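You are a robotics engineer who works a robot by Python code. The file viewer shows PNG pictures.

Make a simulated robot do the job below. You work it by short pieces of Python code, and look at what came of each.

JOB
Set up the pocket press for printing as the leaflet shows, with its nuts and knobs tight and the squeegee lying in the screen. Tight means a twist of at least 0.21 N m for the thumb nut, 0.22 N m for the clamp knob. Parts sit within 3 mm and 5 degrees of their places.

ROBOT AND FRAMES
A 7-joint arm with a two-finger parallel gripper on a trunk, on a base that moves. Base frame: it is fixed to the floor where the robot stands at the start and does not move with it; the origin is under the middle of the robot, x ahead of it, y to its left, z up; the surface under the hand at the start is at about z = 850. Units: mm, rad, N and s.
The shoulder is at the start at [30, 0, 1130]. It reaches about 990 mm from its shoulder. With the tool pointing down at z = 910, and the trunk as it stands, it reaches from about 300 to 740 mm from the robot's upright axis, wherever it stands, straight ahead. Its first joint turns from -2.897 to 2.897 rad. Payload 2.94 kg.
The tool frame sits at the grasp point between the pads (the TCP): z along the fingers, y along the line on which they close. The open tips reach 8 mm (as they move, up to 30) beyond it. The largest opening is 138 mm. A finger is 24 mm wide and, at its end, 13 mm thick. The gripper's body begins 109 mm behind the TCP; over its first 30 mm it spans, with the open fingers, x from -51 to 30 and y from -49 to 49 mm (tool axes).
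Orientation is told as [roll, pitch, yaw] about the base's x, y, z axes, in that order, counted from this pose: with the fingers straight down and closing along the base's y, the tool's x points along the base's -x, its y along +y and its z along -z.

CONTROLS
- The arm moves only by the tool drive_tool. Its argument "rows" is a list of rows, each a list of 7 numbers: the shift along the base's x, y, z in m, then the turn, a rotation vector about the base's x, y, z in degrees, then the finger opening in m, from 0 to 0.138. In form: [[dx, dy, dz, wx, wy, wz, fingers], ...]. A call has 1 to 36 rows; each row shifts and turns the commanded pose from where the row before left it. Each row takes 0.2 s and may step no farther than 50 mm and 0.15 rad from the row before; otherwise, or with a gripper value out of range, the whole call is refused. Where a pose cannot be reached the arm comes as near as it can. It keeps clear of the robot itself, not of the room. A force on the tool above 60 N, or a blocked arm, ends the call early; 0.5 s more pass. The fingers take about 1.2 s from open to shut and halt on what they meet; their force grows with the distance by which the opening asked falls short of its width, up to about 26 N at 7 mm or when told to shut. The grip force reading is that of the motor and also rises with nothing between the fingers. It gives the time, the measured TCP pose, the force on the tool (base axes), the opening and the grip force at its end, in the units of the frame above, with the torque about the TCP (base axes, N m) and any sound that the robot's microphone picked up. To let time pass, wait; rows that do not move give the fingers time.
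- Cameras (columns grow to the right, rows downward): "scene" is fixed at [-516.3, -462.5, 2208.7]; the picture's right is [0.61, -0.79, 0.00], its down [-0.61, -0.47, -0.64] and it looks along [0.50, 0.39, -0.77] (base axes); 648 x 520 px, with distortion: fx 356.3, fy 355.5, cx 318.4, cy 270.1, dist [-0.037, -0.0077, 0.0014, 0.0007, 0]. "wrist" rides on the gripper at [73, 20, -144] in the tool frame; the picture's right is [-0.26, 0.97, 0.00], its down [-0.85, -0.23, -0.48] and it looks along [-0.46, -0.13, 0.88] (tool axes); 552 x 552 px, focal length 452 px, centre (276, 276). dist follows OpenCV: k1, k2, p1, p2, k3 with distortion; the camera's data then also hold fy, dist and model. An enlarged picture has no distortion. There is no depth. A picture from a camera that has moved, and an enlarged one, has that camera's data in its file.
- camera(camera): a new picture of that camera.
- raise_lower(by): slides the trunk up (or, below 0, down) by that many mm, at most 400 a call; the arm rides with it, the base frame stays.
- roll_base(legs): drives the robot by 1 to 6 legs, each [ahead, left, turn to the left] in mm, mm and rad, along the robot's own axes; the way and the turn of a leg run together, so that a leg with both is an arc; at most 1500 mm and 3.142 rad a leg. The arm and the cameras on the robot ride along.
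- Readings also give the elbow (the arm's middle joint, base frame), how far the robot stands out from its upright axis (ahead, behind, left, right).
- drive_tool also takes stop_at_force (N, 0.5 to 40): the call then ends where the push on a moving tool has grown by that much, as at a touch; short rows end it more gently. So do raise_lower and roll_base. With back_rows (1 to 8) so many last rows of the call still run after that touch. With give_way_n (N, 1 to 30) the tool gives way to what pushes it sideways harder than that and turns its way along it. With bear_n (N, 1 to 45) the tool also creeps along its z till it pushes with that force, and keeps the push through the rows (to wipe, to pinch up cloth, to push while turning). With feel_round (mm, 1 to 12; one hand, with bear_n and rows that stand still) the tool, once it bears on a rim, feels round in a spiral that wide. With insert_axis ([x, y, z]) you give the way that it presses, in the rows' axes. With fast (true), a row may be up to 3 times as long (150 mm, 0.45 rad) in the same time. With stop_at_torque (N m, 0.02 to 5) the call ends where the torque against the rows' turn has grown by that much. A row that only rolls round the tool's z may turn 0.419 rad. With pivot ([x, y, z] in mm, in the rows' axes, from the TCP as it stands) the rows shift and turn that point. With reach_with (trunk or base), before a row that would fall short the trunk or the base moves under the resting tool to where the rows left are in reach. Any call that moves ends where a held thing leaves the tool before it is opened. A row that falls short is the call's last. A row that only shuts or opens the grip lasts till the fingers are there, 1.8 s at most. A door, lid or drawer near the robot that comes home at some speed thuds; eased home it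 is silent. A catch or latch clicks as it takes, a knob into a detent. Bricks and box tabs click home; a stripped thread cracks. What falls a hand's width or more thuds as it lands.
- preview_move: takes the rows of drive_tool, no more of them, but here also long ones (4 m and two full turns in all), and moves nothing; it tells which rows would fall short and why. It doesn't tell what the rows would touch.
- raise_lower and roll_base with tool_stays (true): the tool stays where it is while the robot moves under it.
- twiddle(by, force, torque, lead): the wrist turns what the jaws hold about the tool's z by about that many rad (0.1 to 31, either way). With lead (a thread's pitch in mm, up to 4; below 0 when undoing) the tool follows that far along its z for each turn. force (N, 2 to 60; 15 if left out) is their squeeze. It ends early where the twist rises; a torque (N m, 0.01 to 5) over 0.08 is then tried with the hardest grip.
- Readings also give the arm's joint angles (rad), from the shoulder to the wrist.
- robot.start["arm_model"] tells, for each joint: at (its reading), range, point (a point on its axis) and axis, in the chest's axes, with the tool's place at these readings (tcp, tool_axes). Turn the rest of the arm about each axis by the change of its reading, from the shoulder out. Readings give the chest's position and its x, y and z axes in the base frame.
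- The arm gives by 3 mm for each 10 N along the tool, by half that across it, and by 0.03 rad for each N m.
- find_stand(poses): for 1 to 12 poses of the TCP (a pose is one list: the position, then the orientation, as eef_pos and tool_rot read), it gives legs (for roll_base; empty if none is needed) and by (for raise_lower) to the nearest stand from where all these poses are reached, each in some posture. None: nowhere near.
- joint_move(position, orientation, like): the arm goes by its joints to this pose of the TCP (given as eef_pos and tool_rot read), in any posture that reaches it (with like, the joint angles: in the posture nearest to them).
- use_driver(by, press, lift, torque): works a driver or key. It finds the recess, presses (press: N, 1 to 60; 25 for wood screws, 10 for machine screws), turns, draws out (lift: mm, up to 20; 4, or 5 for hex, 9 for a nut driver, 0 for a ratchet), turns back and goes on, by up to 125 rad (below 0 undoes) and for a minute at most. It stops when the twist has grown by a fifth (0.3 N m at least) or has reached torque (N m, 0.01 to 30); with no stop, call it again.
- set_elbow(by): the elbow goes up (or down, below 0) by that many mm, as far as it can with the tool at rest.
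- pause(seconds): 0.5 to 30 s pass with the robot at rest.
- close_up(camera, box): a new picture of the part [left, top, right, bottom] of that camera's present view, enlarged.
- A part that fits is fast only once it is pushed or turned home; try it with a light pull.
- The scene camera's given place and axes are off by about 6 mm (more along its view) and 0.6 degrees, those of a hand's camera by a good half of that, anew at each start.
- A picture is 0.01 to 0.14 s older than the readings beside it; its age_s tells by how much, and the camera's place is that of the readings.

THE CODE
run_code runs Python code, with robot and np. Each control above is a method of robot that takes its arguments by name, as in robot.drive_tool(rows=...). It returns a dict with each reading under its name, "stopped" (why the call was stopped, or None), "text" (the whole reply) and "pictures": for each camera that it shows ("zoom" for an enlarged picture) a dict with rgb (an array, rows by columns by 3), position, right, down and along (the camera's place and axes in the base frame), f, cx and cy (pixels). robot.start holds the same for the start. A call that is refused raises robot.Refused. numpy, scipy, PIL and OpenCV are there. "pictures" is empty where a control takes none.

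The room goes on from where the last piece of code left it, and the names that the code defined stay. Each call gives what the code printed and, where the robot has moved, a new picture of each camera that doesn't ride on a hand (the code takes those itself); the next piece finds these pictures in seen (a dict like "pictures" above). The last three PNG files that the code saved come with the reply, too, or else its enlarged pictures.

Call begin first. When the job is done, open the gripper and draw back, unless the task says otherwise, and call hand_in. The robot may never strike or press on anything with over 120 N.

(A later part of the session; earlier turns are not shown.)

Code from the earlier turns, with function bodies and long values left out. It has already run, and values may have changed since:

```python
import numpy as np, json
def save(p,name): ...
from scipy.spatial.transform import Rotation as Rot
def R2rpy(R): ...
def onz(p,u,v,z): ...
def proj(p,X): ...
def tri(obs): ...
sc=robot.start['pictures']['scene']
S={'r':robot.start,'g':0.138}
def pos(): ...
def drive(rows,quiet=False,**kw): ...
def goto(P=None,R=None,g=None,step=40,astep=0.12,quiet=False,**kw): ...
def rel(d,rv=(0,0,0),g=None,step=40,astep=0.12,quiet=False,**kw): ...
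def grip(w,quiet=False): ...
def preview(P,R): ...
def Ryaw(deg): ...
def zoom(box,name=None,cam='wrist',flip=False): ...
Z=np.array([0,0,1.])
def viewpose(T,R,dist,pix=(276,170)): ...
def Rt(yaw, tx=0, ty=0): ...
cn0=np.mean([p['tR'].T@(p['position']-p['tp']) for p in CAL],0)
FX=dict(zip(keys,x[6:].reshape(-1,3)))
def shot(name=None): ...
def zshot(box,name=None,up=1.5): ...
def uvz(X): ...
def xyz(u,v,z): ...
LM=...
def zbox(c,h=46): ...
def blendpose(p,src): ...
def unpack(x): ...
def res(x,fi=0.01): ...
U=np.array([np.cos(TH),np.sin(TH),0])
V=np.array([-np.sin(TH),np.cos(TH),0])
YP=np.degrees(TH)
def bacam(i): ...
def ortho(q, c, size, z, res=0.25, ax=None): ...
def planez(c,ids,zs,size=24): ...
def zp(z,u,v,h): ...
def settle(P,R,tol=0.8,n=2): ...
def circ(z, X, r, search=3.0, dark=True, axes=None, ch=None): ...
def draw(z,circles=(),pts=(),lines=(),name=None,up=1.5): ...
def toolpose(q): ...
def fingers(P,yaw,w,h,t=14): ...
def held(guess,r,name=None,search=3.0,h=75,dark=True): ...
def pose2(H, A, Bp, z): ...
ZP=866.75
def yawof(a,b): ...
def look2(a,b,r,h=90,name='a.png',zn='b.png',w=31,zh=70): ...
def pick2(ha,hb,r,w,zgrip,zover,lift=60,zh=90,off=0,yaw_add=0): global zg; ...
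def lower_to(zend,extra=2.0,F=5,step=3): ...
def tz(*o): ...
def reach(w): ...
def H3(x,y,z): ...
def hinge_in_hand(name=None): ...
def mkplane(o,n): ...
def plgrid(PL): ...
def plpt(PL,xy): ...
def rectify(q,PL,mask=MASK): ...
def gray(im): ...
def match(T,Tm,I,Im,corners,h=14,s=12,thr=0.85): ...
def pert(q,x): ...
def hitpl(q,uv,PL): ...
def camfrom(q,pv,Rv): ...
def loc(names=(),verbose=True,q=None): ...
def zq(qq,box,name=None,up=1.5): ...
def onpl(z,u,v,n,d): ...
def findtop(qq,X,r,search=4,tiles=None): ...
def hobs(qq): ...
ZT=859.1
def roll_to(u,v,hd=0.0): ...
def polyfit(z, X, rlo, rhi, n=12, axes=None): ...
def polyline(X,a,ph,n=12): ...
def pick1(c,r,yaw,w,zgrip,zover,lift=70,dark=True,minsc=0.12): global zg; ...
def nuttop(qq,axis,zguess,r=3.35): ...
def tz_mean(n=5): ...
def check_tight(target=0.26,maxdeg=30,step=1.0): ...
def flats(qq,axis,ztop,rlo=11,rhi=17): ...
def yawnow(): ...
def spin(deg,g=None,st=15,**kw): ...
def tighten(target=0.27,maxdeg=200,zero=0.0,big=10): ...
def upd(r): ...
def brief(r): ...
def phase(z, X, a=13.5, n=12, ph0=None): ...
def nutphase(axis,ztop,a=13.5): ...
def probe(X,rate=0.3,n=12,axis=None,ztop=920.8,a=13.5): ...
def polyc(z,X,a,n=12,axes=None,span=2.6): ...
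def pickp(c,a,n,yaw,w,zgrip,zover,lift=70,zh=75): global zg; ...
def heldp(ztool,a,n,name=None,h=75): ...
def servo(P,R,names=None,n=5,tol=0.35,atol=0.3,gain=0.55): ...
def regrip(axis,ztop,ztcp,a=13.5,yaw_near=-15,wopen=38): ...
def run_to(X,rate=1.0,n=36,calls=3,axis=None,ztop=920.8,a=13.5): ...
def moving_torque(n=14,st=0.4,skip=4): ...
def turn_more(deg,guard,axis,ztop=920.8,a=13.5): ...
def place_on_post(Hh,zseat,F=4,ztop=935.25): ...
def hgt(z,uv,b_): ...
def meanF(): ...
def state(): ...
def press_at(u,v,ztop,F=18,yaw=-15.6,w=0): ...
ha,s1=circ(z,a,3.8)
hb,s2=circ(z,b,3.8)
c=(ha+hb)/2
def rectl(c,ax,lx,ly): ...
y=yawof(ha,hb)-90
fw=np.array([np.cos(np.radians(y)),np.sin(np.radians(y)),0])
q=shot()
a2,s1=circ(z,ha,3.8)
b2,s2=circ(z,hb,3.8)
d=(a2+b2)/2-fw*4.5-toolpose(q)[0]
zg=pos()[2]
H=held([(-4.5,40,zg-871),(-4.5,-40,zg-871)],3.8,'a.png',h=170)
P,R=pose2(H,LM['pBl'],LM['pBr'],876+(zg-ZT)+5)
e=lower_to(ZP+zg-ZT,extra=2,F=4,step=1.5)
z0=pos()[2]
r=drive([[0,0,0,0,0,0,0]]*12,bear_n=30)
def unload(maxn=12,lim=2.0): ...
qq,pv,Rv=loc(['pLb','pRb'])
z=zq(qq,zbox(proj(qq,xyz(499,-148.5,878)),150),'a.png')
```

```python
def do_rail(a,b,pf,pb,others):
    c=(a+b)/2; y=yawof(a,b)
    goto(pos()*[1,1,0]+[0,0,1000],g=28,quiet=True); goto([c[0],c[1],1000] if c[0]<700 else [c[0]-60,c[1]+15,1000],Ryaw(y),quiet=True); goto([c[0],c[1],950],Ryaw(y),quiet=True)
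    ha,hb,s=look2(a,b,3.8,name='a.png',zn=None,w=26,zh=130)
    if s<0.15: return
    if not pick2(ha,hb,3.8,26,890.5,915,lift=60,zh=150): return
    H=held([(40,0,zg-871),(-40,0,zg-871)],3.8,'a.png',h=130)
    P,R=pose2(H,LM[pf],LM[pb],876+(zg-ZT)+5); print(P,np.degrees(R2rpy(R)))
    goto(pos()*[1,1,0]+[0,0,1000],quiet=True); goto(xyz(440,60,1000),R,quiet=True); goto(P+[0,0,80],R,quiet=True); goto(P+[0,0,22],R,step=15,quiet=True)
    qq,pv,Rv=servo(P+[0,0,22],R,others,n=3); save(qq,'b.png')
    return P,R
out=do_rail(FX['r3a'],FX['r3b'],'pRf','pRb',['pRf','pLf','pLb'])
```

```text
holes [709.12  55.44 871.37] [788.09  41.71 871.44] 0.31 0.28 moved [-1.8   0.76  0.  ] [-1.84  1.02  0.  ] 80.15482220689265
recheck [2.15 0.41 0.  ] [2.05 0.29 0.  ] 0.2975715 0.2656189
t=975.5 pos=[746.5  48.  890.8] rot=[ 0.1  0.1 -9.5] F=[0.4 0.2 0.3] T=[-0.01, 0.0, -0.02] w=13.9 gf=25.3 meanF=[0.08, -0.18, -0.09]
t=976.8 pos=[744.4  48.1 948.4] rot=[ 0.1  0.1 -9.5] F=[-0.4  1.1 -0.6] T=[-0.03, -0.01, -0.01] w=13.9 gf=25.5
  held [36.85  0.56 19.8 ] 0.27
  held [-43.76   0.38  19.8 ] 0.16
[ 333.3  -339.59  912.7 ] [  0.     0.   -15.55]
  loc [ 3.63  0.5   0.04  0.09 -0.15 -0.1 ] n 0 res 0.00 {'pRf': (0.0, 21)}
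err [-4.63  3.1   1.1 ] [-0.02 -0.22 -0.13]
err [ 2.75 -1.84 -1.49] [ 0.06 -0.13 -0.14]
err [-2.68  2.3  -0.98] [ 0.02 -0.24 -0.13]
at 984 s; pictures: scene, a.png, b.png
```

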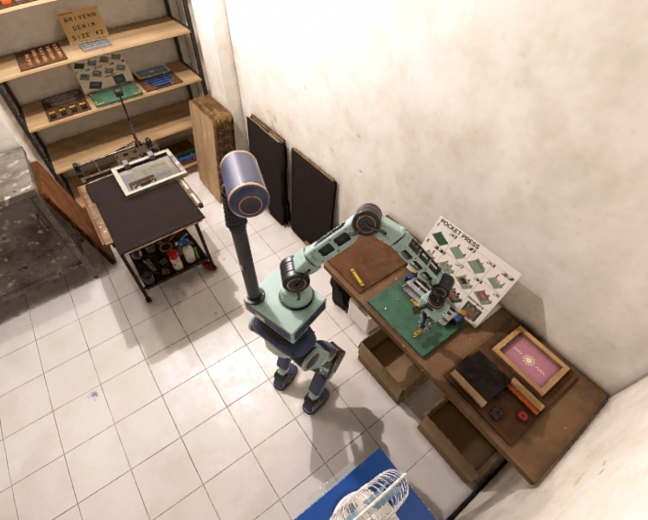

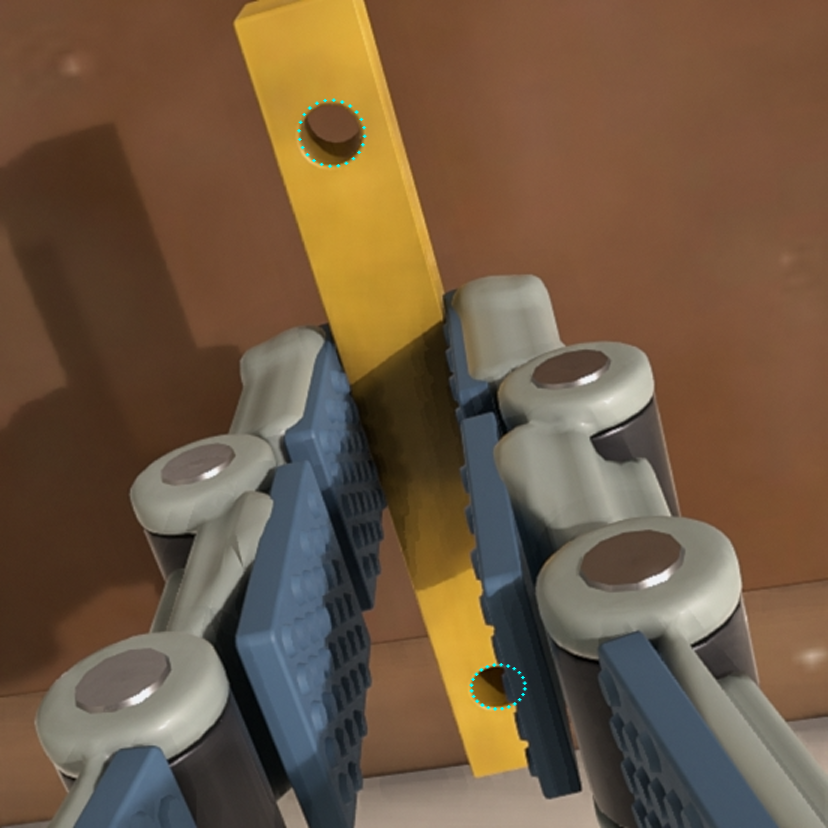

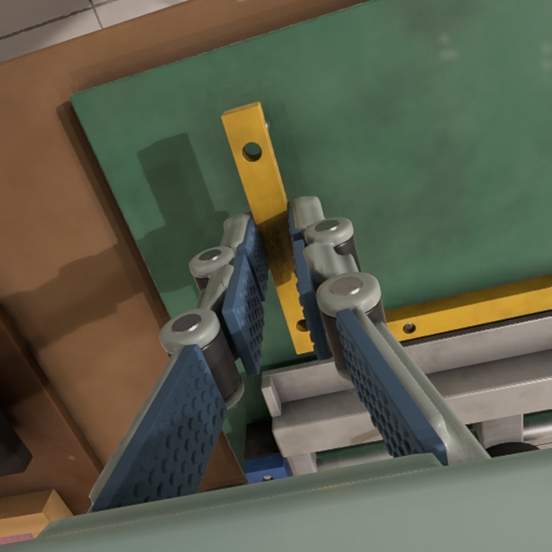

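```python
P,R=out
qq,pv,Rv=servo(P+[0,0,6],R,['pBr'],n=5,tol=0.5,gain=0.7)
e=lower_to(ZP+zg-ZT,extra=2,F=4,step=1.5)
shot('a.png')
if e<1.5:
    r=drive([[0,0,0,0,0,0,0]]*8,bear_n=14); unload(); grip(28,True); rel((0,0,70),step=15,quiet=True); shot('b.png')
```

```text
loc [ 2.22  0.39  0.75  0.12 -0.35  0.05] n 0 res 0.00 {'pBr': (0.0, 34)}
err [ -2.81   2.38 -17.69] [ 0.02 -0.23 -0.13]
err [-1.12 -0.61 -4.71] [-0.25  0.22  0.4 ]
err [-0.22  0.59 -1.96] [ 0.12 -0.17 -0.17]
err [-0.2   0.43 -0.6 ] [ 0.07 -0.15 -0.16]
t=988.7 pos=[ 331.4 -340.6  906.4] rot=[ -0.2   0.1 -15.4] F=[-0.1 -1.   0.7] T=[0.01, -0.01, 0.0] w=13.9 gf=26.0
  STOPPED: stopped in row 10: the force on the tool changed by as much as was ask
height over seat 7.9500000000000455
at 989 s; pictures: scene, a.png
```

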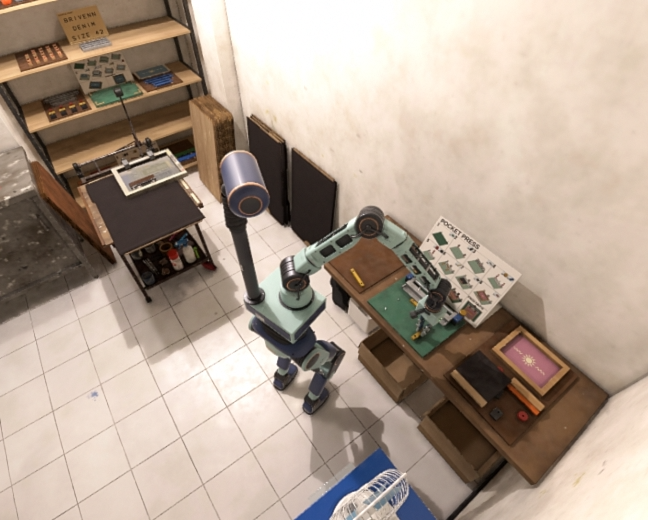

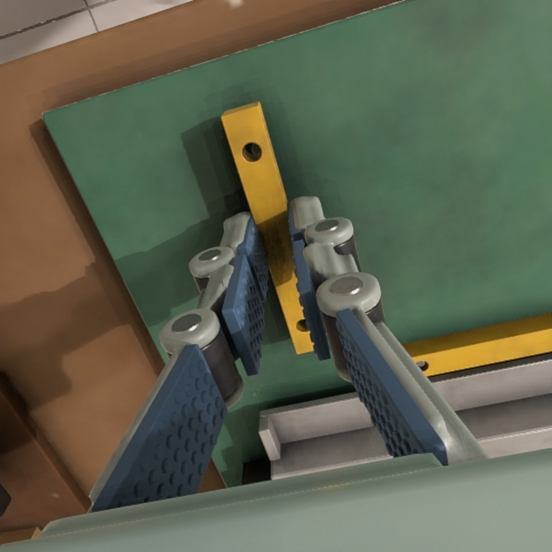

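```python
rel((0,0,2.0),quiet=True)
q=shot(); z=zshot(zbox((252,150),46)); Pt,Rt_=toolpose(q)
hb_=Pt+Rt_@(H[0]+[0,0,11.9])
draw(z,[(LM['pRf'],1.8),(hb_,3.8)],name='a.png',up=1.3); print(Pt-P,uvz(hb_)-uvz(LM['pRf']))
```

```text
[-3.55 -1.59 -4.82] [38.1  37.22  8.18]
at 989 s; pictures: scene, a.png
```

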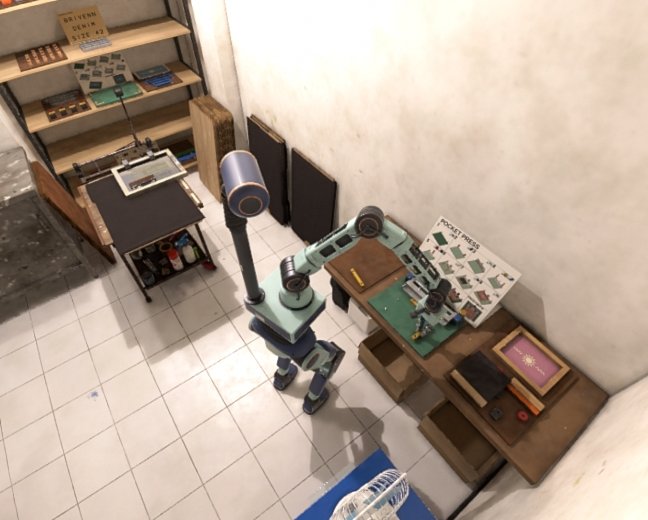

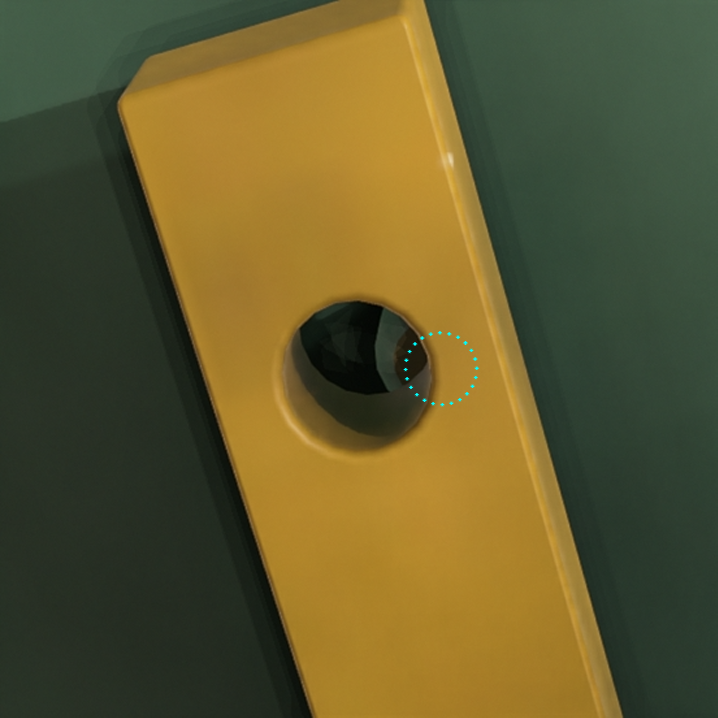

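```python
Hr=np.array([[36.85,0.56,19.8],[-43.76,0.38,19.8]])
rel((2.6,1.2,0),quiet=True)
q=shot(); z=zshot(zbox((252,150),46)); Pt,Rt_=toolpose(q); hb_=Pt+Rt_@(Hr[0]+[0,0,11.9])
draw(z,[(LM['pRf'],1.8),(hb_,3.8)],name='a.png',up=1); print(Pt-P,uvz(hb_)-uvz(LM['pRf']))
e=lower_to(ZP+zg-ZT,extra=2,F=4,step=1.5)
if e<1.5:
    r=drive([[0,0,0,0,0,0,0]]*8,bear_n=14); unload(); grip(28,True); rel((0,0,70),step=15,quiet=True); shot('b.png')
```

```text
[-0.28  1.86 -4.37] [-1.18  1.51  0.51]
t=991.8 pos=[ 333.4 -338.2  899.3] rot=[ -0.2   0.  -15.4] F=[ 0.4 -0.9 -1.1] T=[-0.02, -0.04, -0.02] w=13.9 gf=25.7
height over seat 0.8500000000000227
t=993.7 pos=[ 333.5 -338.4  898.8] rot=[ -0.2   0.1 -15.4] F=[-0.2  0.8 12.4] T=[0.11, 0.1, 0.03] w=13.9 gf=25.8 meanF=[0.03, 2.11, 12.77]
unloaded 898.8 [ 0.13 -0.16  0.07]
at 1001 s; pictures: scene, a.png, b.png
```

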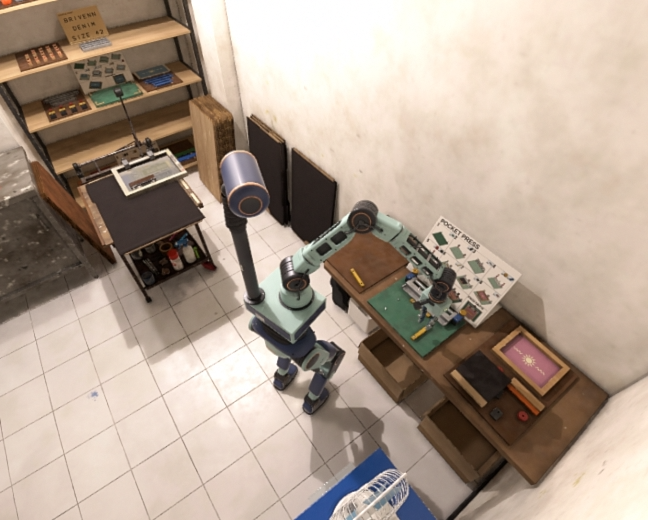

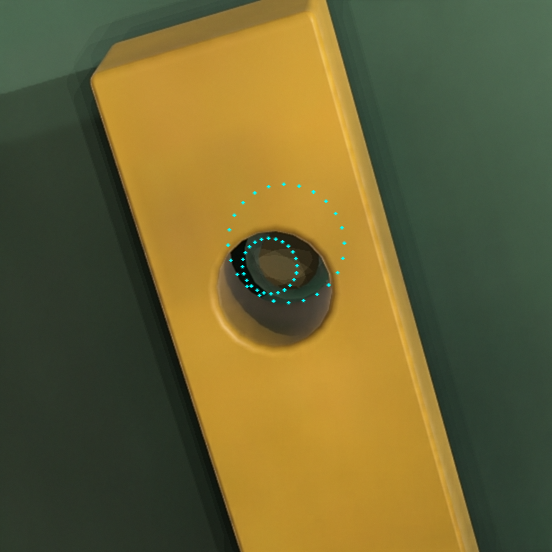

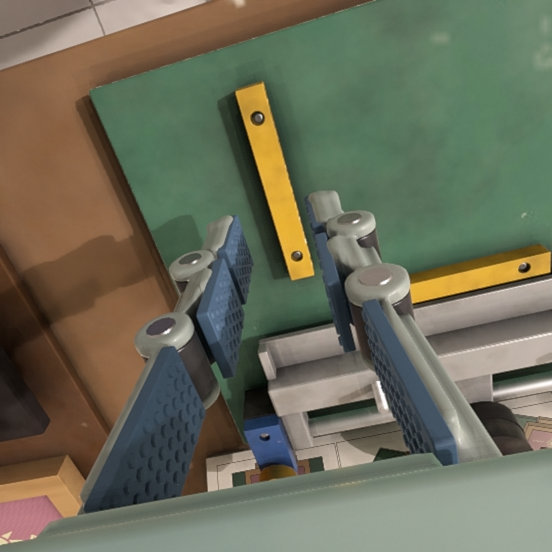

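```python
out=do_rail(FX['r1a'],FX['r1b'],'pLf','pLb',())
if out:
    P,R=out
    rel((0,0,-20),step=7,quiet=True)
    qq,pv,Rv=servo(P,R,(),n=4,tol=0.6,gain=0.6)
    z=zq(qq,zbox((252,150),46)); draw(z,[(LM['pLf'],1.8)],name='a.png',up=1)
    e=lower_to(ZP+zg-ZT,extra=2,F=4,step=1.5)
    if e<1.5:
        r=drive([[0,0,0,0,0,0,0]]*8,bear_n=14); unload(); grip(28,True); rel((0,0,70),step=15,quiet=True); shot('b.png')
```

```text
holes [395.26   2.92 870.68] [431.57  74.5  870.76] 0.29 0.31 moved [ 0.78 -0.09  0.  ] [0.55 0.01 0.  ] 80.26712982094729
recheck [-1.26  0.92  0.  ] [-1.11  1.03  0.  ] 0.27030724 0.31126365
t=1009.3 pos=[414.3  35.9 890.8] rot=[-0.2  0.1 62.9] F=[ 0.8 -0.6  0.2] T=[-0.03, -0.03, 0.0] w=13.7 gf=25.6 meanF=[0.13, 0.01, 0.05]
t=1010.5 pos=[412.6  35.8 950.6] rot=[-0.3  0.1 62.9] F=[0.4 0.  0.5] T=[-0.01, 0.0, 0.0] w=13.7 gf=25.9
  held [39.35  0.06 19.8 ] 0.21
  held [-41.16   0.42  19.8 ] 0.2
[ 383.43 -169.41  912.7 ] [  0.     0.   -15.88]
  loc [0. 0. 0. 0. 0. 0.] n 0 res 0.00 {}
err [-1.62 -1.9   0.61] [ 0.17 -0.15 -0.34]
err [-1.39 -0.38  1.93] [ 0.13 -0.15 -0.35]
err [ 1.27  0.02 -1.53] [-0.29  0.31  0.2 ]
  loc [0. 0. 0. 0. 0. 0.] n 0 res 0.00 {}
err [-1.41  0.2  -2.79] [-0.29  0.18  0.18]
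err [ 0.2  -0.62 -0.51] [ 0.13 -0.17  0.19]
err [ 0.27 -0.43 -0.61] [ 0.13 -0.17  0.18]
t=1022.5 pos=[ 382.5 -169.5  898.4] rot=[ -0.2   0.1 -16.1] F=[-0.4 -0.5  0.4] T=[0.0, 0.03, -0.02] w=13.7 gf=25.7
  STOPPED: stopped in row 12: the force on the tool changed by as much as was ask
height over seat -0.049999999999954525
t=1024.3 pos=[ 382.6 -169.5  898.3] rot=[ -0.3   0.1 -16.1] F=[-1.2  0.6 12.9] T=[-0.01, 0.09, 0.09] w=13.7 gf=25.7 meanF=[-0.56, 0.98, 12.79]
unloaded 898.4 [ 0.35 -0.56  0.17]
at 1031 s; pictures: scene, a.png, b.png
```

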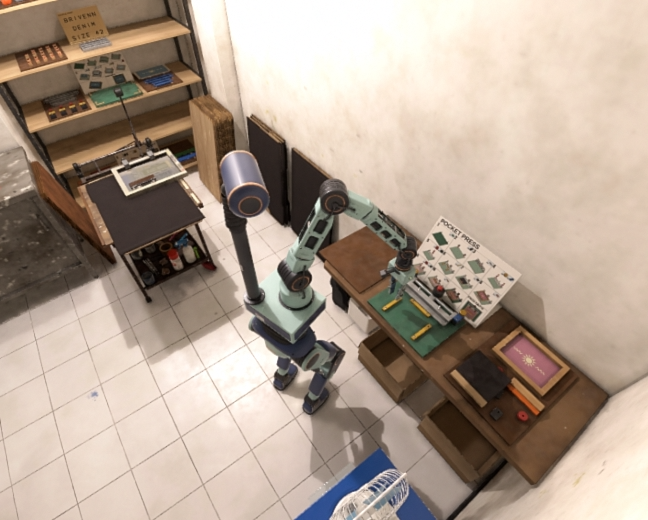

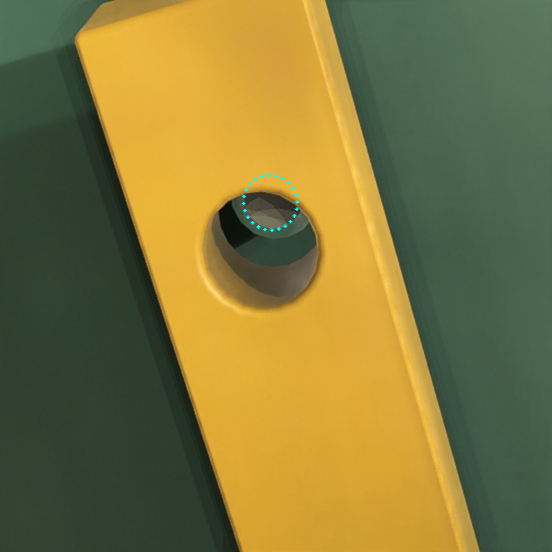

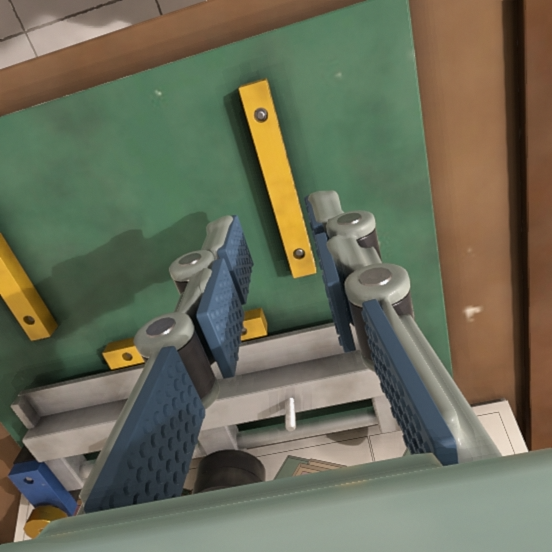

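```python
goto(xyz(400,-100,1060),Rt(0,0,20),g=138,quiet=True)
zs=zoom([270,330,530,520],'a.png',cam='scene')
for h in [0,300,450,600,750,900]:
    print(h,[uvz(onz(sc,*uv,h))[:2] for uv in [(381,449),(298,517),(443,518)]])
print('boxes',[uvz(onz(sc,*uv,0))[:2] for uv in [(357,358),(398,403),(419,432)]])
goto(xyz(330,-200,1100),Rt(20,0,30),quiet=True); qf=shot('b.png')
```

```text
0 [array([ 211.1 , -397.04]), array([-357.81, -385.57]), array([ 239.99, -840.78])]
300 [array([ 131.77, -422.47]), array([-359.87, -412.56]), array([ 156.74, -805.94])]
450 [array([  92.1 , -435.19]), array([-360.9 , -426.06]), array([ 115.11, -788.52])]
600 [array([  52.44, -447.91]), array([-361.92, -439.55]), array([  73.49, -771.1 ])]
750 [array([  12.77, -460.62]), array([-362.95, -453.04]), array([  31.86, -753.68])]
900 [array([ -26.89, -473.34]), array([-363.98, -466.54]), array([  -9.77, -736.26])]
boxes [array([467.92, 116.84]), array([ 475.36, -264.64]), array([ 453.75, -462.82])]
at 1033 s; pictures: scene, a.png, b.png
```

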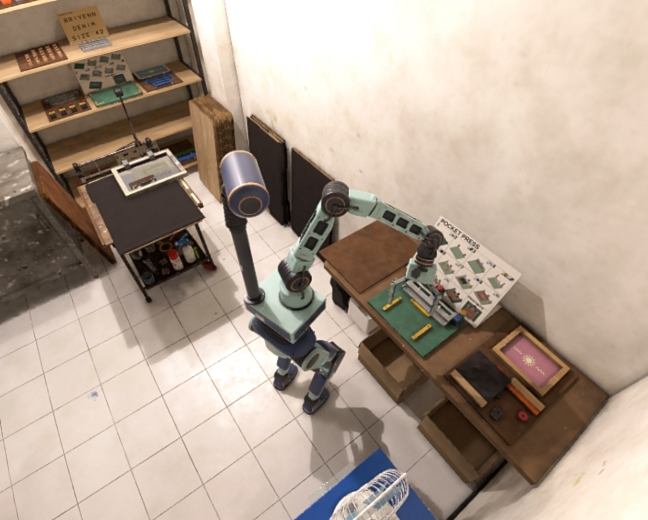

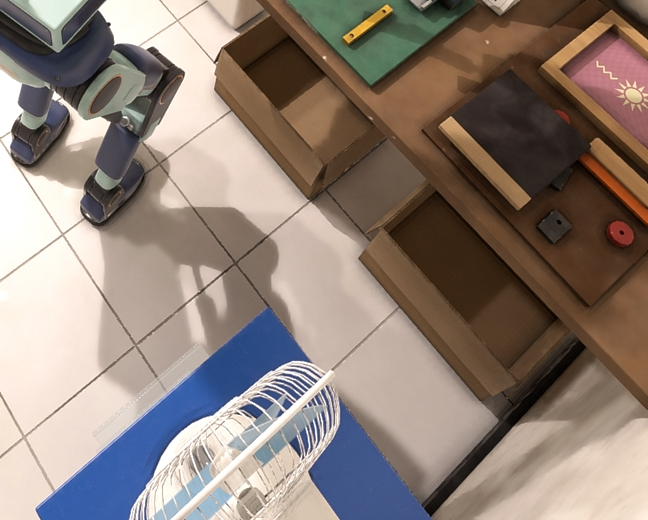

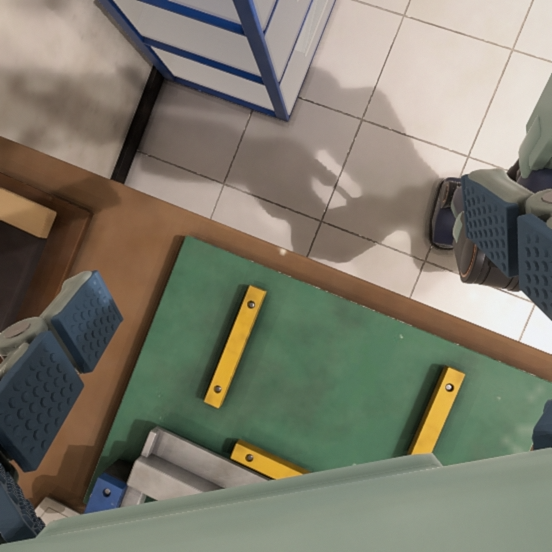

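```python
print('cab foot',uvz(onz(qf,286,120,0)),uvz(onz(qf,166,80,0)),uvz(onz(qf,335,2,0)),'wall',uvz(onz(qf,135,160,0)),uvz(onz(qf,165,85,0)))
print('table edge',[uvz(onz(qf,*uv,850.75)) for uv in [(2,140),(548,352)]])
goto(xyz(400,-100,1100),Ryaw(-15),quiet=True)
roll_to(25,-60)
goto(xyz(330,-400,1150),Rt(20,0,30),quiet=True); qf2=shot('a.png')
preview(xyz(520,-520,1120),Rt(0,0,0))
goto(xyz(500,-500,1120),Rt(0,0,0)); T2=[shot('b.png')]
```

```text
cab foot [ -31.82 -476.64    0.  ] [ -23.98 -854.21    0.  ] [-381.59 -469.92    0.  ] wall [ 225.72 -856.23    0.  ] [  -9.42 -851.62    0.  ]
table edge [array([ 323.18, -538.36,  850.75]), array([318.92,  11.55, 850.75])]
t=1037.5 pos=[ 300.3 -404.  1100.4] rot=[  0.2   0.4 -14.8] F=[-0.2 -0.8  0.5] T=[0.06, 0.03, 0.01] w=137.6 gf=0.1
base [ 26.51 -59.26   0.  ] 0.01
every row is in reach
t=1041.6 pos=[ 346.5 -613.9 1120. ] rot=[0.1 0.1 0.2] F=[ 1.   0.6 -0.6] T=[-0.02, -0.05, 0.0] w=137.6 gf=0.1
at 1042 s; pictures: scene, a.png, b.png
```

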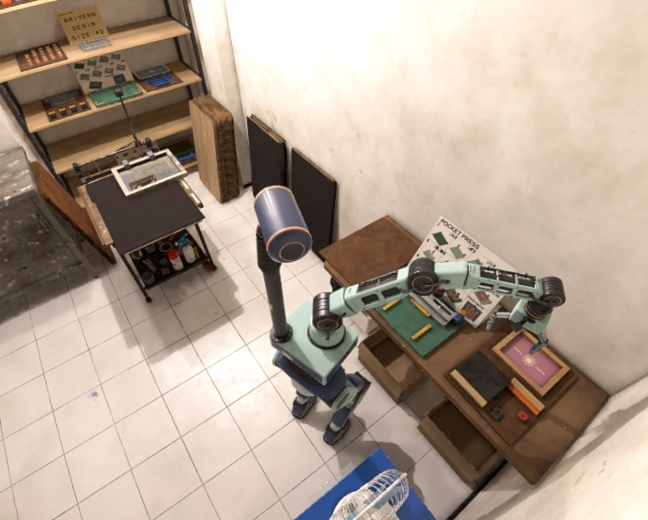

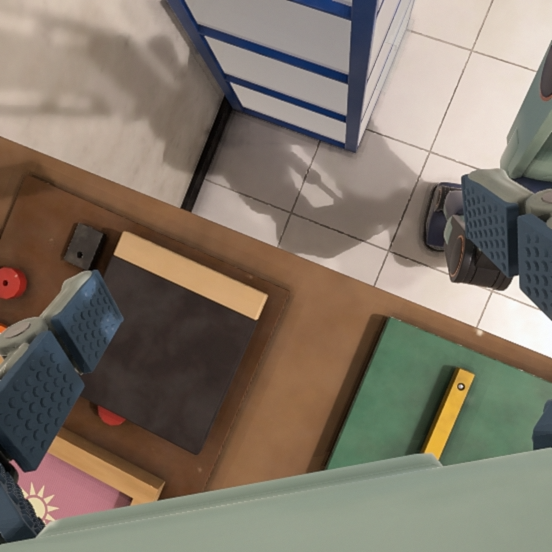

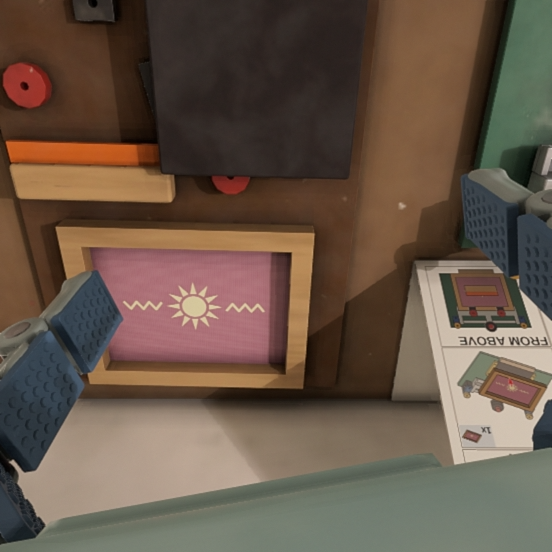

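```python
q=T2[0]
print('screen',[uvz(onz(q,*uv,879))[:2] for uv in [(57,225),(314,232),(303,388),(90,384)]])
print('knob',uvz(onz(q,27,86,873)),'plate',uvz(onz(q,93,8,867)),'knob2',uvz(onz(q,231,176,873)),'sq',[uvz(onz(q,*uv,875))[:2] for uv in [(10,166),(174,172),(173,202),(17,198)]])
goto(xyz(440,-500,1040),Rt(0,0,10)); T2.append(shot('a.png'))
goto(xyz(450,-440,1040),Rt(-90,0,0)); T2.append(shot('b.png'))
zoom([440,335,530,425],'c.png',cam='scene')
```

```text
screen [array([ 582.37, -701.58]), array([ 588.83, -463.6 ]), array([ 779.99, -468.12]), array([ 774.83, -708.64])]
knob [ 463.84 -701.21  873.  ] plate [ 409.07 -639.25  867.  ] knob2 [ 537.72 -539.08  873.  ] sq [array([ 528.62, -732.11]), array([ 533.66, -588.94]), array([ 561.3 , -592.79]), array([ 557.8 , -733.93])]
t=1042.6 pos=[ 288.7 -599.1 1040.7] rot=[-0.2  9.7 -0.3] F=[-0.1 -0.4 -0.4] T=[0.02, -0.01, 0.0] w=137.6 gf=0.0
t=1045.7 pos=[ 316.9 -546.2 1038.6] rot=[  0.    0.3 -90. ] F=[0.1 0.1 0. ] T=[-0.02, 0.03, 0.0] w=137.6 gf=0.0
at 1046 s; pictures: scene, a.png, b.png, c.png
```

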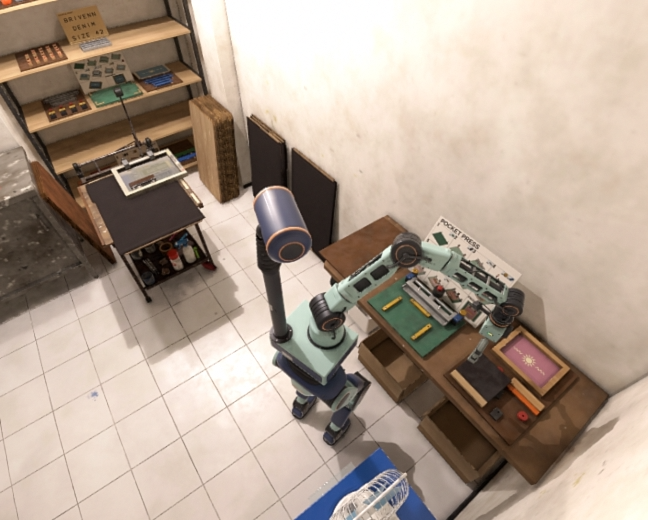

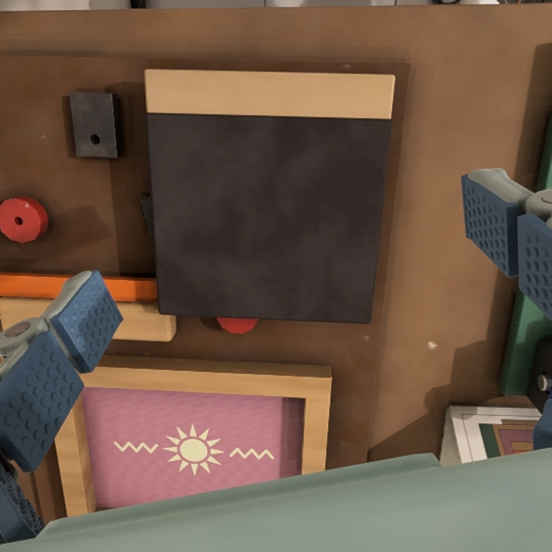

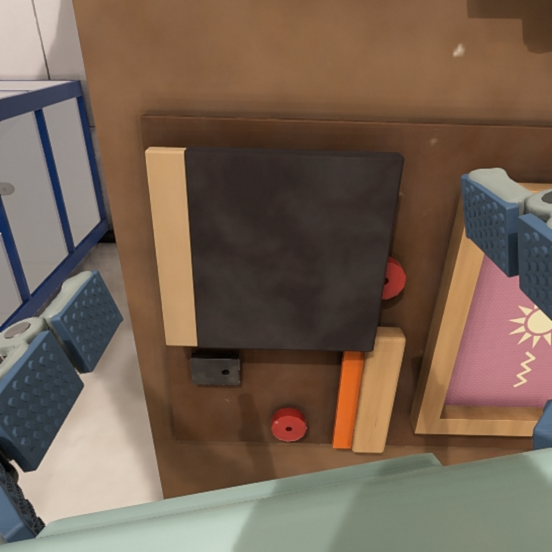

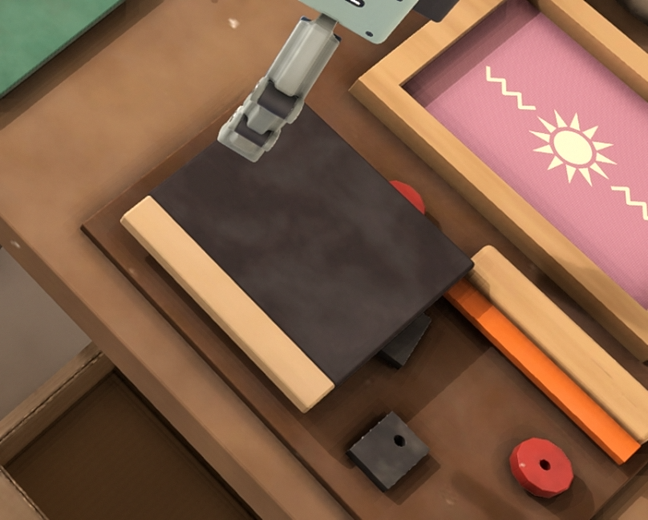

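```python
A_,B_=T2[1],T2[2]
PC={}
for k,(a,b) in dict(sFR=((145,69),(167,345)),sFL=((395,74),(146,150)),bFR=((147,113),(198,347)),bFL=((391,119),(186,151)),bBR=((159,315),(374,351)),bBL=((371,323),(402,157))).items():
    PC[k],e=tri([(A_,*a),(B_,*b)]); print(k,uvz(PC[k]),e)
for k,(a,b) in dict(knob=((18,221),(289,428)),plate=((95,139),(226,372))).items():
    X_,e=tri([(A_,*a),(B_,*b)]); print(k,uvz(X_),e)
R=Rt(-15,0,-45); P=viewpose(xyz(380,-520,870),R,270,(276,200)); print(uvz(P),uvz(P+R@cn0),uvz(P-R@np.array([0,0,272.])))
goto(xyz(380,-480,1040),Rt(-15,0,0),quiet=True)
preview(P,R)
```

```text
sFR [ 360.68 -590.98  889.97] [0.75 0.75]
sFL [ 364.62 -433.73  888.62] [0.86 0.86]
bFR [ 386.65 -591.46  892.06] [0.43 0.43]
bFL [ 391.04 -434.17  889.5 ] [0.81 0.81]
bBR [ 531.05 -597.17  889.49] [0.14 0.14]
bBL [ 532.38 -437.51  893.04] [0.08 0.08]
knob [ 463.06 -705.35  871.18] [0.09 0.09]
plate [ 404.06 -640.05  865.46] [0.53 0.53]
[ 293.39 -517.69  940.11] [ 139.39 -499.69  990.89] [ 101.07 -519.69 1132.44]
every row is in reach
at 1048 s; pictures: scene
```

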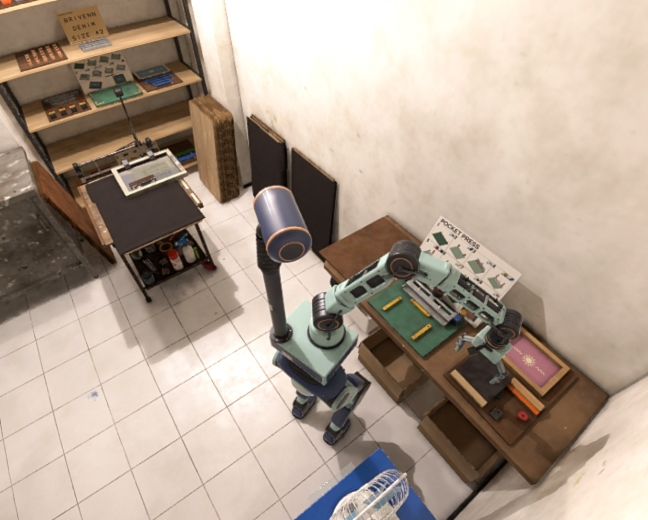

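```python
print('fan edge',[uvz(onz(sc,408,478,h))[:2] for h in (900,1000,1100,1200)])
goto(P+[0,0,60],R,quiet=True,step=25,astep=0.1); goto(P,R,step=20)
q=shot('a.png'); T2.append(q); print(S['r']['elbow'],S['r']['joint angles'])
z=zshot(zbox(proj(q,xyz(370,-512,875)),190),'b.png',up=2)
```

```text
fan edge [array([ -16.62, -591.42]), array([ -43.85, -590.88]), array([ -71.08, -590.33]), array([ -98.3 , -589.78])]
t=1051.5 pos=[ 143.2 -579.3  941.7] rot=[  0.2 -44.7 -15.2] F=[-0.4 -0.3 -1.1] T=[0.03, 0.02, -0.01] w=137.6 gf=0.1
[31.2, -307.0, 1396.1] [1.59, 0.648, -0.206, 1.885, 1.194, 1.004, -2.368]
at 1051 s; pictures: scene, a.png, b.png
```

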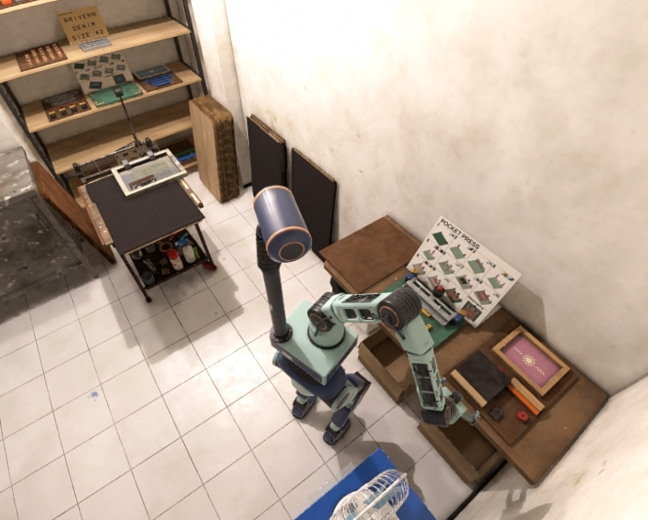

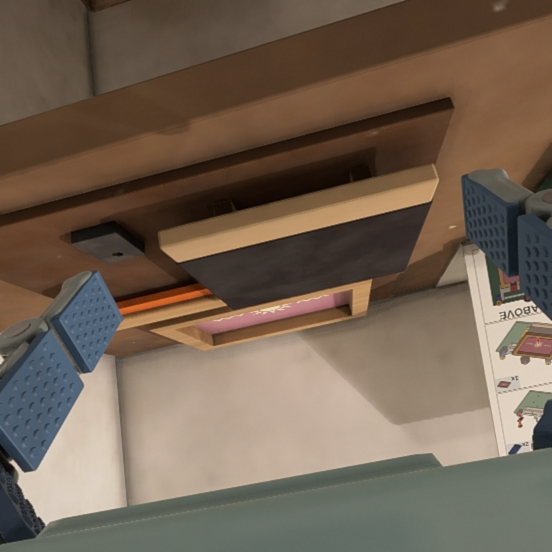

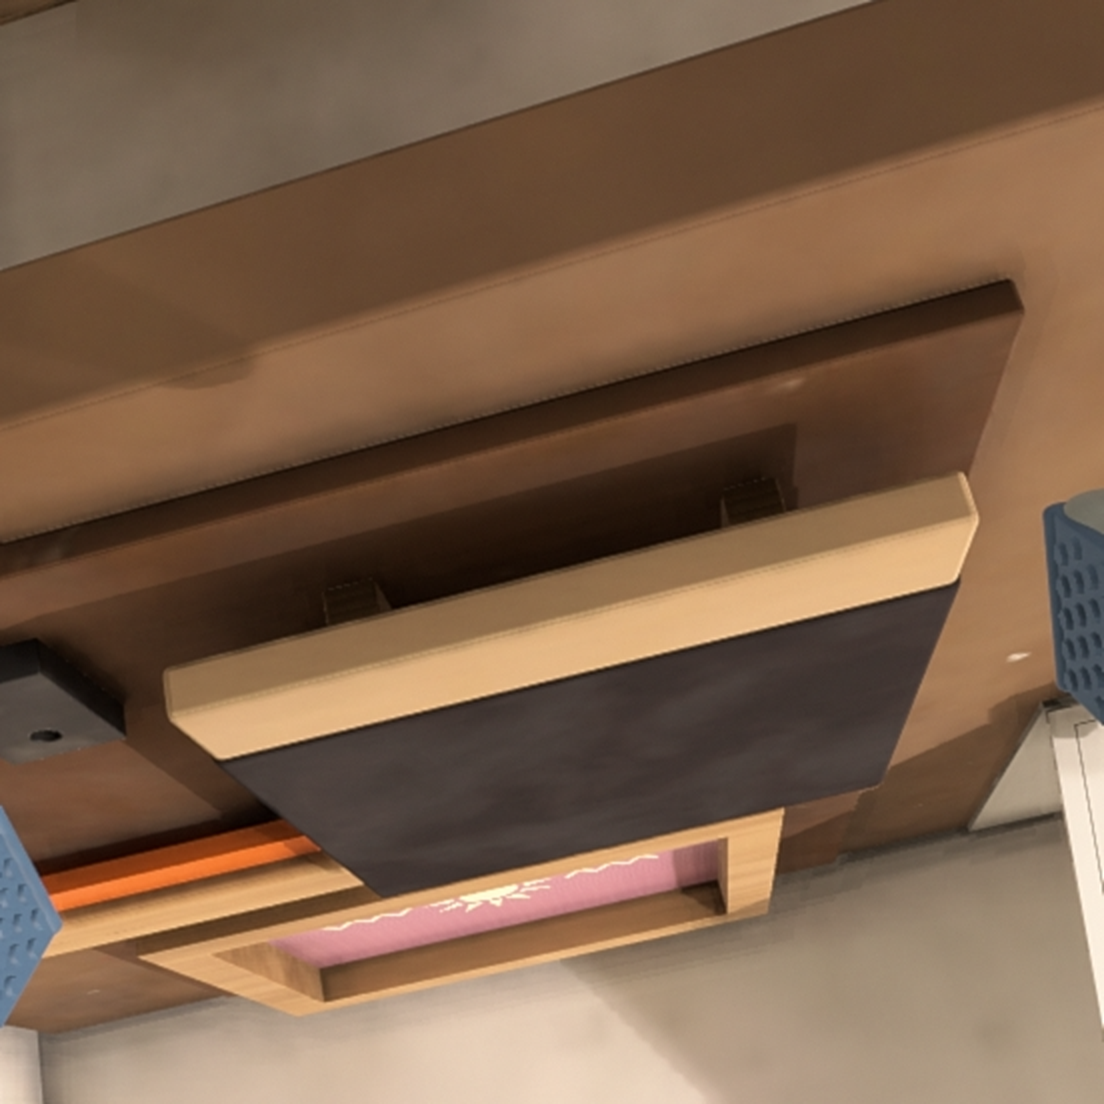

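```python
zf_=z
for k,o in dict(sFR=[(A_,145,69),(B_,167,345),(zf_,171/2,715/2)],sFL=[(A_,395,74),(B_,146,150),(zf_,978/2,516/2)],bFR=[(A_,147,113),(B_,198,347),(zf_,221/2,759/2)],bFL=[(A_,391,119),(B_,186,151),(zf_,958/2,581/2)],bBR=[(A_,159,315),(B_,374,351),(zf_,381/2,896/2)],bBL=[(A_,371,323),(B_,402,157),(zf_,881/2,786/2)],trayFL=[(A_,409,64),(B_,141,116),(zf_,1025/2,310/2)]).items():
    PC[k],e=tri(o); print(k,uvz(PC[k]),e)
print('strip bottom',hgt(zf_,(963,473),PC['sFL'])+ZT,hgt(zf_,(165,671),PC['sFR'])+ZT)
print('battens',[uvz(zp(zf_,*uv,ZT)) for uv in [(722,488),(775,477),(323,587),(375,577)]])
print('tray edge',[uvz(zp(zf_,*uv,ZT)) for uv in [(1025,310),(3,571)]],'table edge',[uvz(zp(zf_,*uv,850.75)) for uv in [(1100,105),(3,427)]])
print('plate front',[uvz(onz(qf,*uv,ZP)) for uv in [(186,236),(550,384)]])
goto(xyz(330,-450,1020),Rt(-15,0,-15),g=17,quiet=True)
q=shot(); zfi=zshot([165,170,415,420],'a.png',up=2); Pt,Rt_=toolpose(q); print(S['r']['gripper_width'])
```

```text
sFR [ 361.07 -590.01  891.97] [0.88 0.84 0.19]
sFL [ 365.34 -434.01  891.86] [1.22 1.14 0.77]
bFR [ 386.79 -590.8   893.06] [0.53 0.46 0.26]
bFL [ 391.46 -434.37  892.69] [1.15 1.08 0.64]
bBR [ 530.15 -595.96  892.23] [0.51 0.77 0.56]
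bBL [ 532.   -437.91  894.47] [0.23 0.76 0.93]
trayFL [ 356.   -418.14  859.04] [1.03 0.86 0.4 ]
strip bottom 883.0797907495055 882.7763397635
battens [array([ 391.95, -474.75,  859.1 ]), array([ 393.32, -463.37,  859.1 ]), array([ 388.49, -563.01,  859.1 ]), array([ 390.21, -551.6 ,  859.1 ])]
tray edge [array([ 356.63, -417.85,  859.1 ]), array([ 349.07, -615.55,  859.1 ])] table edge [array([ 319.29, -410.75,  850.75]), array([ 319.22, -597.05,  850.75])]
plate front [array([ 342.52, -317.42,  866.75]), array([342.86,  15.38, 866.75])]
17.3
at 1053 s; pictures: scene, a.png
```

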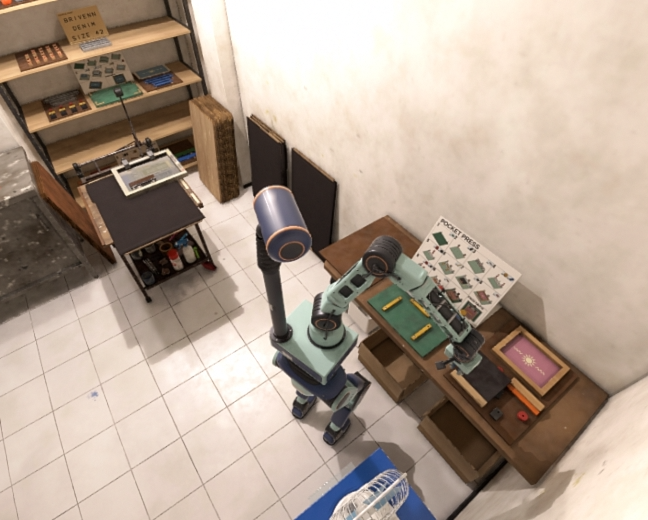

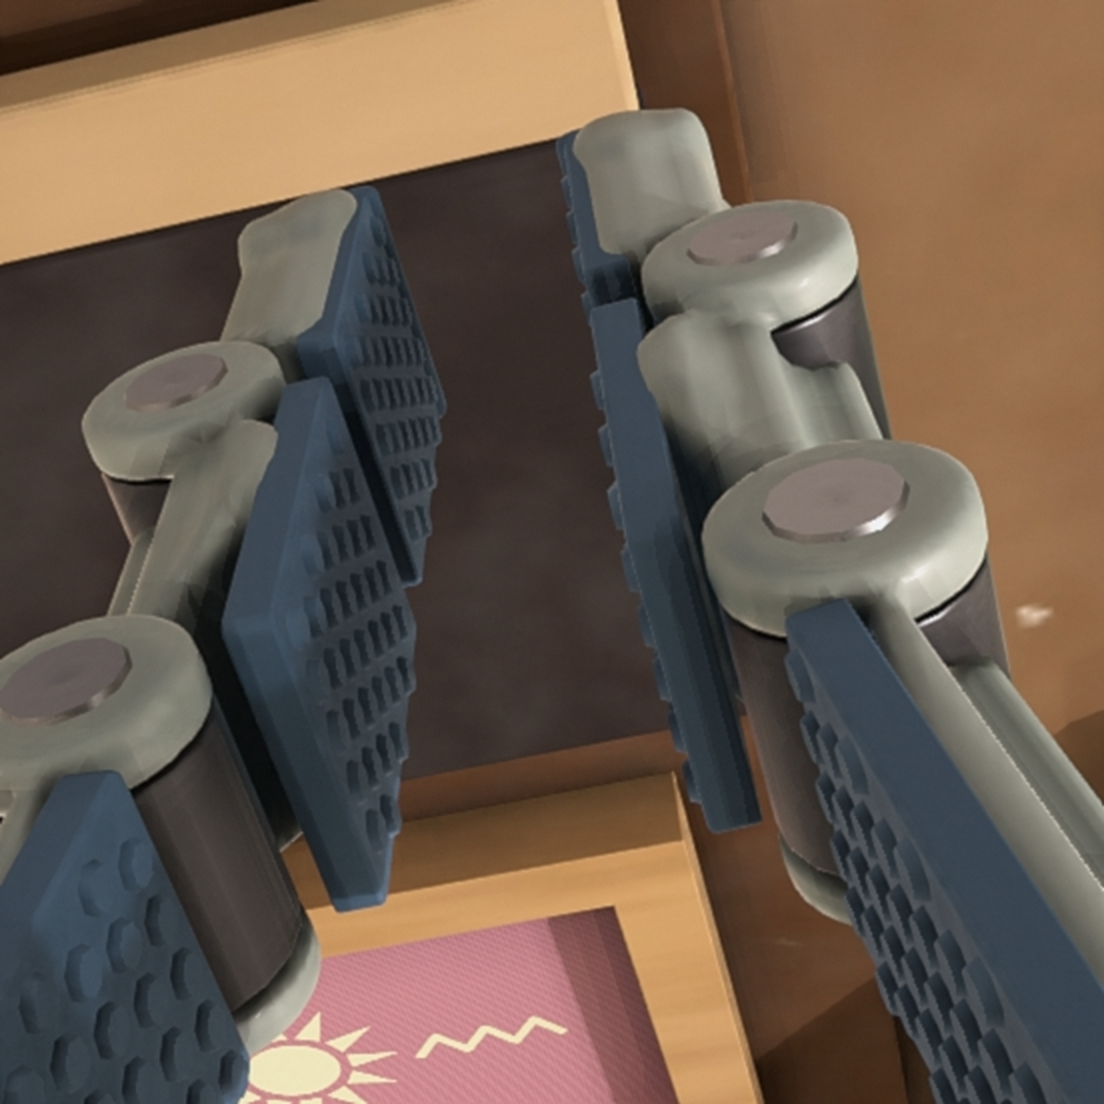

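```python
def intool(z,u,v,x):
    P_=onpl(z,u,v,Rt_[:,0],Pt@Rt_[:,0]+x); return Rt_.T@(P_-Pt)
for nm,(u,v,x) in dict(tipIn=(560,140,12),tipOut=(700,118,11),padEnd=(583,262,12),k1c=(742,233,15.5),k1out=(857,240,13.5),k1in=(643,280,13.5),k2c=(836,496,16.5),k2out=(987,520,14.5),k2in=(703,550,14.5),pad2a=(592,308,13),pad2b=(630,545,13),
   k1cL=(174,380,15.5),k2cL=(65,680,16.5),tipInL=(375,189,12),tipOutL=(240,235,11)).items():
    print(nm,intool(zfi,u,v,x))
```

```text
tipIn [12.    9.32 26.62]
tipOut [11.   22.12 25.49]
padEnd [12.   10.36 -2.77]
k1c [ 15.5   22.73 -13.32]
k1out [ 13.5   30.51 -15.05]
k1in [ 13.5   14.94 -12.55]
k2c [ 16.5   23.68 -54.15]
k2out [ 14.5   31.01 -56.8 ]
k2in [ 14.5   15.95 -53.17]
pad2a [ 13.    10.87 -14.07]
pad2b [ 13.    11.7  -48.31]
k1cL [ 15.5  -20.88 -13.6 ]
k2cL [ 16.5  -20.95 -54.31]
tipInL [12.   -8.43 26.66]
tipOutL [ 11.   -22.04  26.76]
at 1053 s; pictures: none, as the robot has not moved
```

```python
goto(xyz(380,-200,1080),Ryaw(-15.6),quiet=True); goto(xyz(430,-80,1080),quiet=True)
roll_to(-320,0)
def Rhor(yawdeg,pitch=0):
    a=np.radians(yawdeg); d=np.array([np.cos(a),np.sin(a),0]); R=np.array([np.cross(Z,d),Z,d]).T
    return Rot.from_rotvec(np.cross(Z,d)*np.radians(pitch)).as_matrix()@R
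PYAW=YP-1.7; pf=np.array([np.cos(np.radians(PYAW)),np.sin(np.radians(PYAW)),0]); pl=np.cross(Z,pf)
SF=(PC['sFR']+PC['sFL'])/2; SF[2]=887.5
SK=-18
Rk=Rhor(PYAW+SK); dk=Rk[:,2]; Pk=SF+pf*21-dk*27.3
Rq=Rhor(YP+SK); Pq=xyz(291,-148.45,887.5-14.3)+U*21-Rq[:,2]*27.3
print(uvz(Pk),uvz(Pk-dk*272),uvz(Pq),uvz(Pq-Rq[:,2]*272))
print(robot.find_stand(poses=[list(Pk)+list(R2rpy(Rk)),list(Pq)+list(R2rpy(Rq)),list(Pk-dk*40)+list(R2rpy(Rk))])['text'])
Rmid=Rot.from_rotvec(-V*np.radians(60)).as_matrix()@Ryaw(YP)
preview(xyz(260,-200,1020),Rmid); print(S['r']['joint angles'])
```

```text
t=1058.7 pos=[  74.9  -38.  1081.7] rot=[  0.2  -0.2 -15.5] F=[-0.8  0.5 -0.2] T=[-0.01, 0.01, 0.01] w=17.3 gf=0.0
base [-320.29    1.86    0.  ] 0.011
[ 358.49 -503.43  887.5 ] [ 102.41 -411.74  887.5 ] [ 286.04 -140.01  873.2 ] [ 27.35 -55.96 873.2 ]
legs: [[0.0, -75.0, 0.0]]
by: 0.0
every row is in reach
[0.29, 0.044, -0.063, 2.018, 0.009, 1.077, -0.072]
at 1059 s; pictures: scene
```

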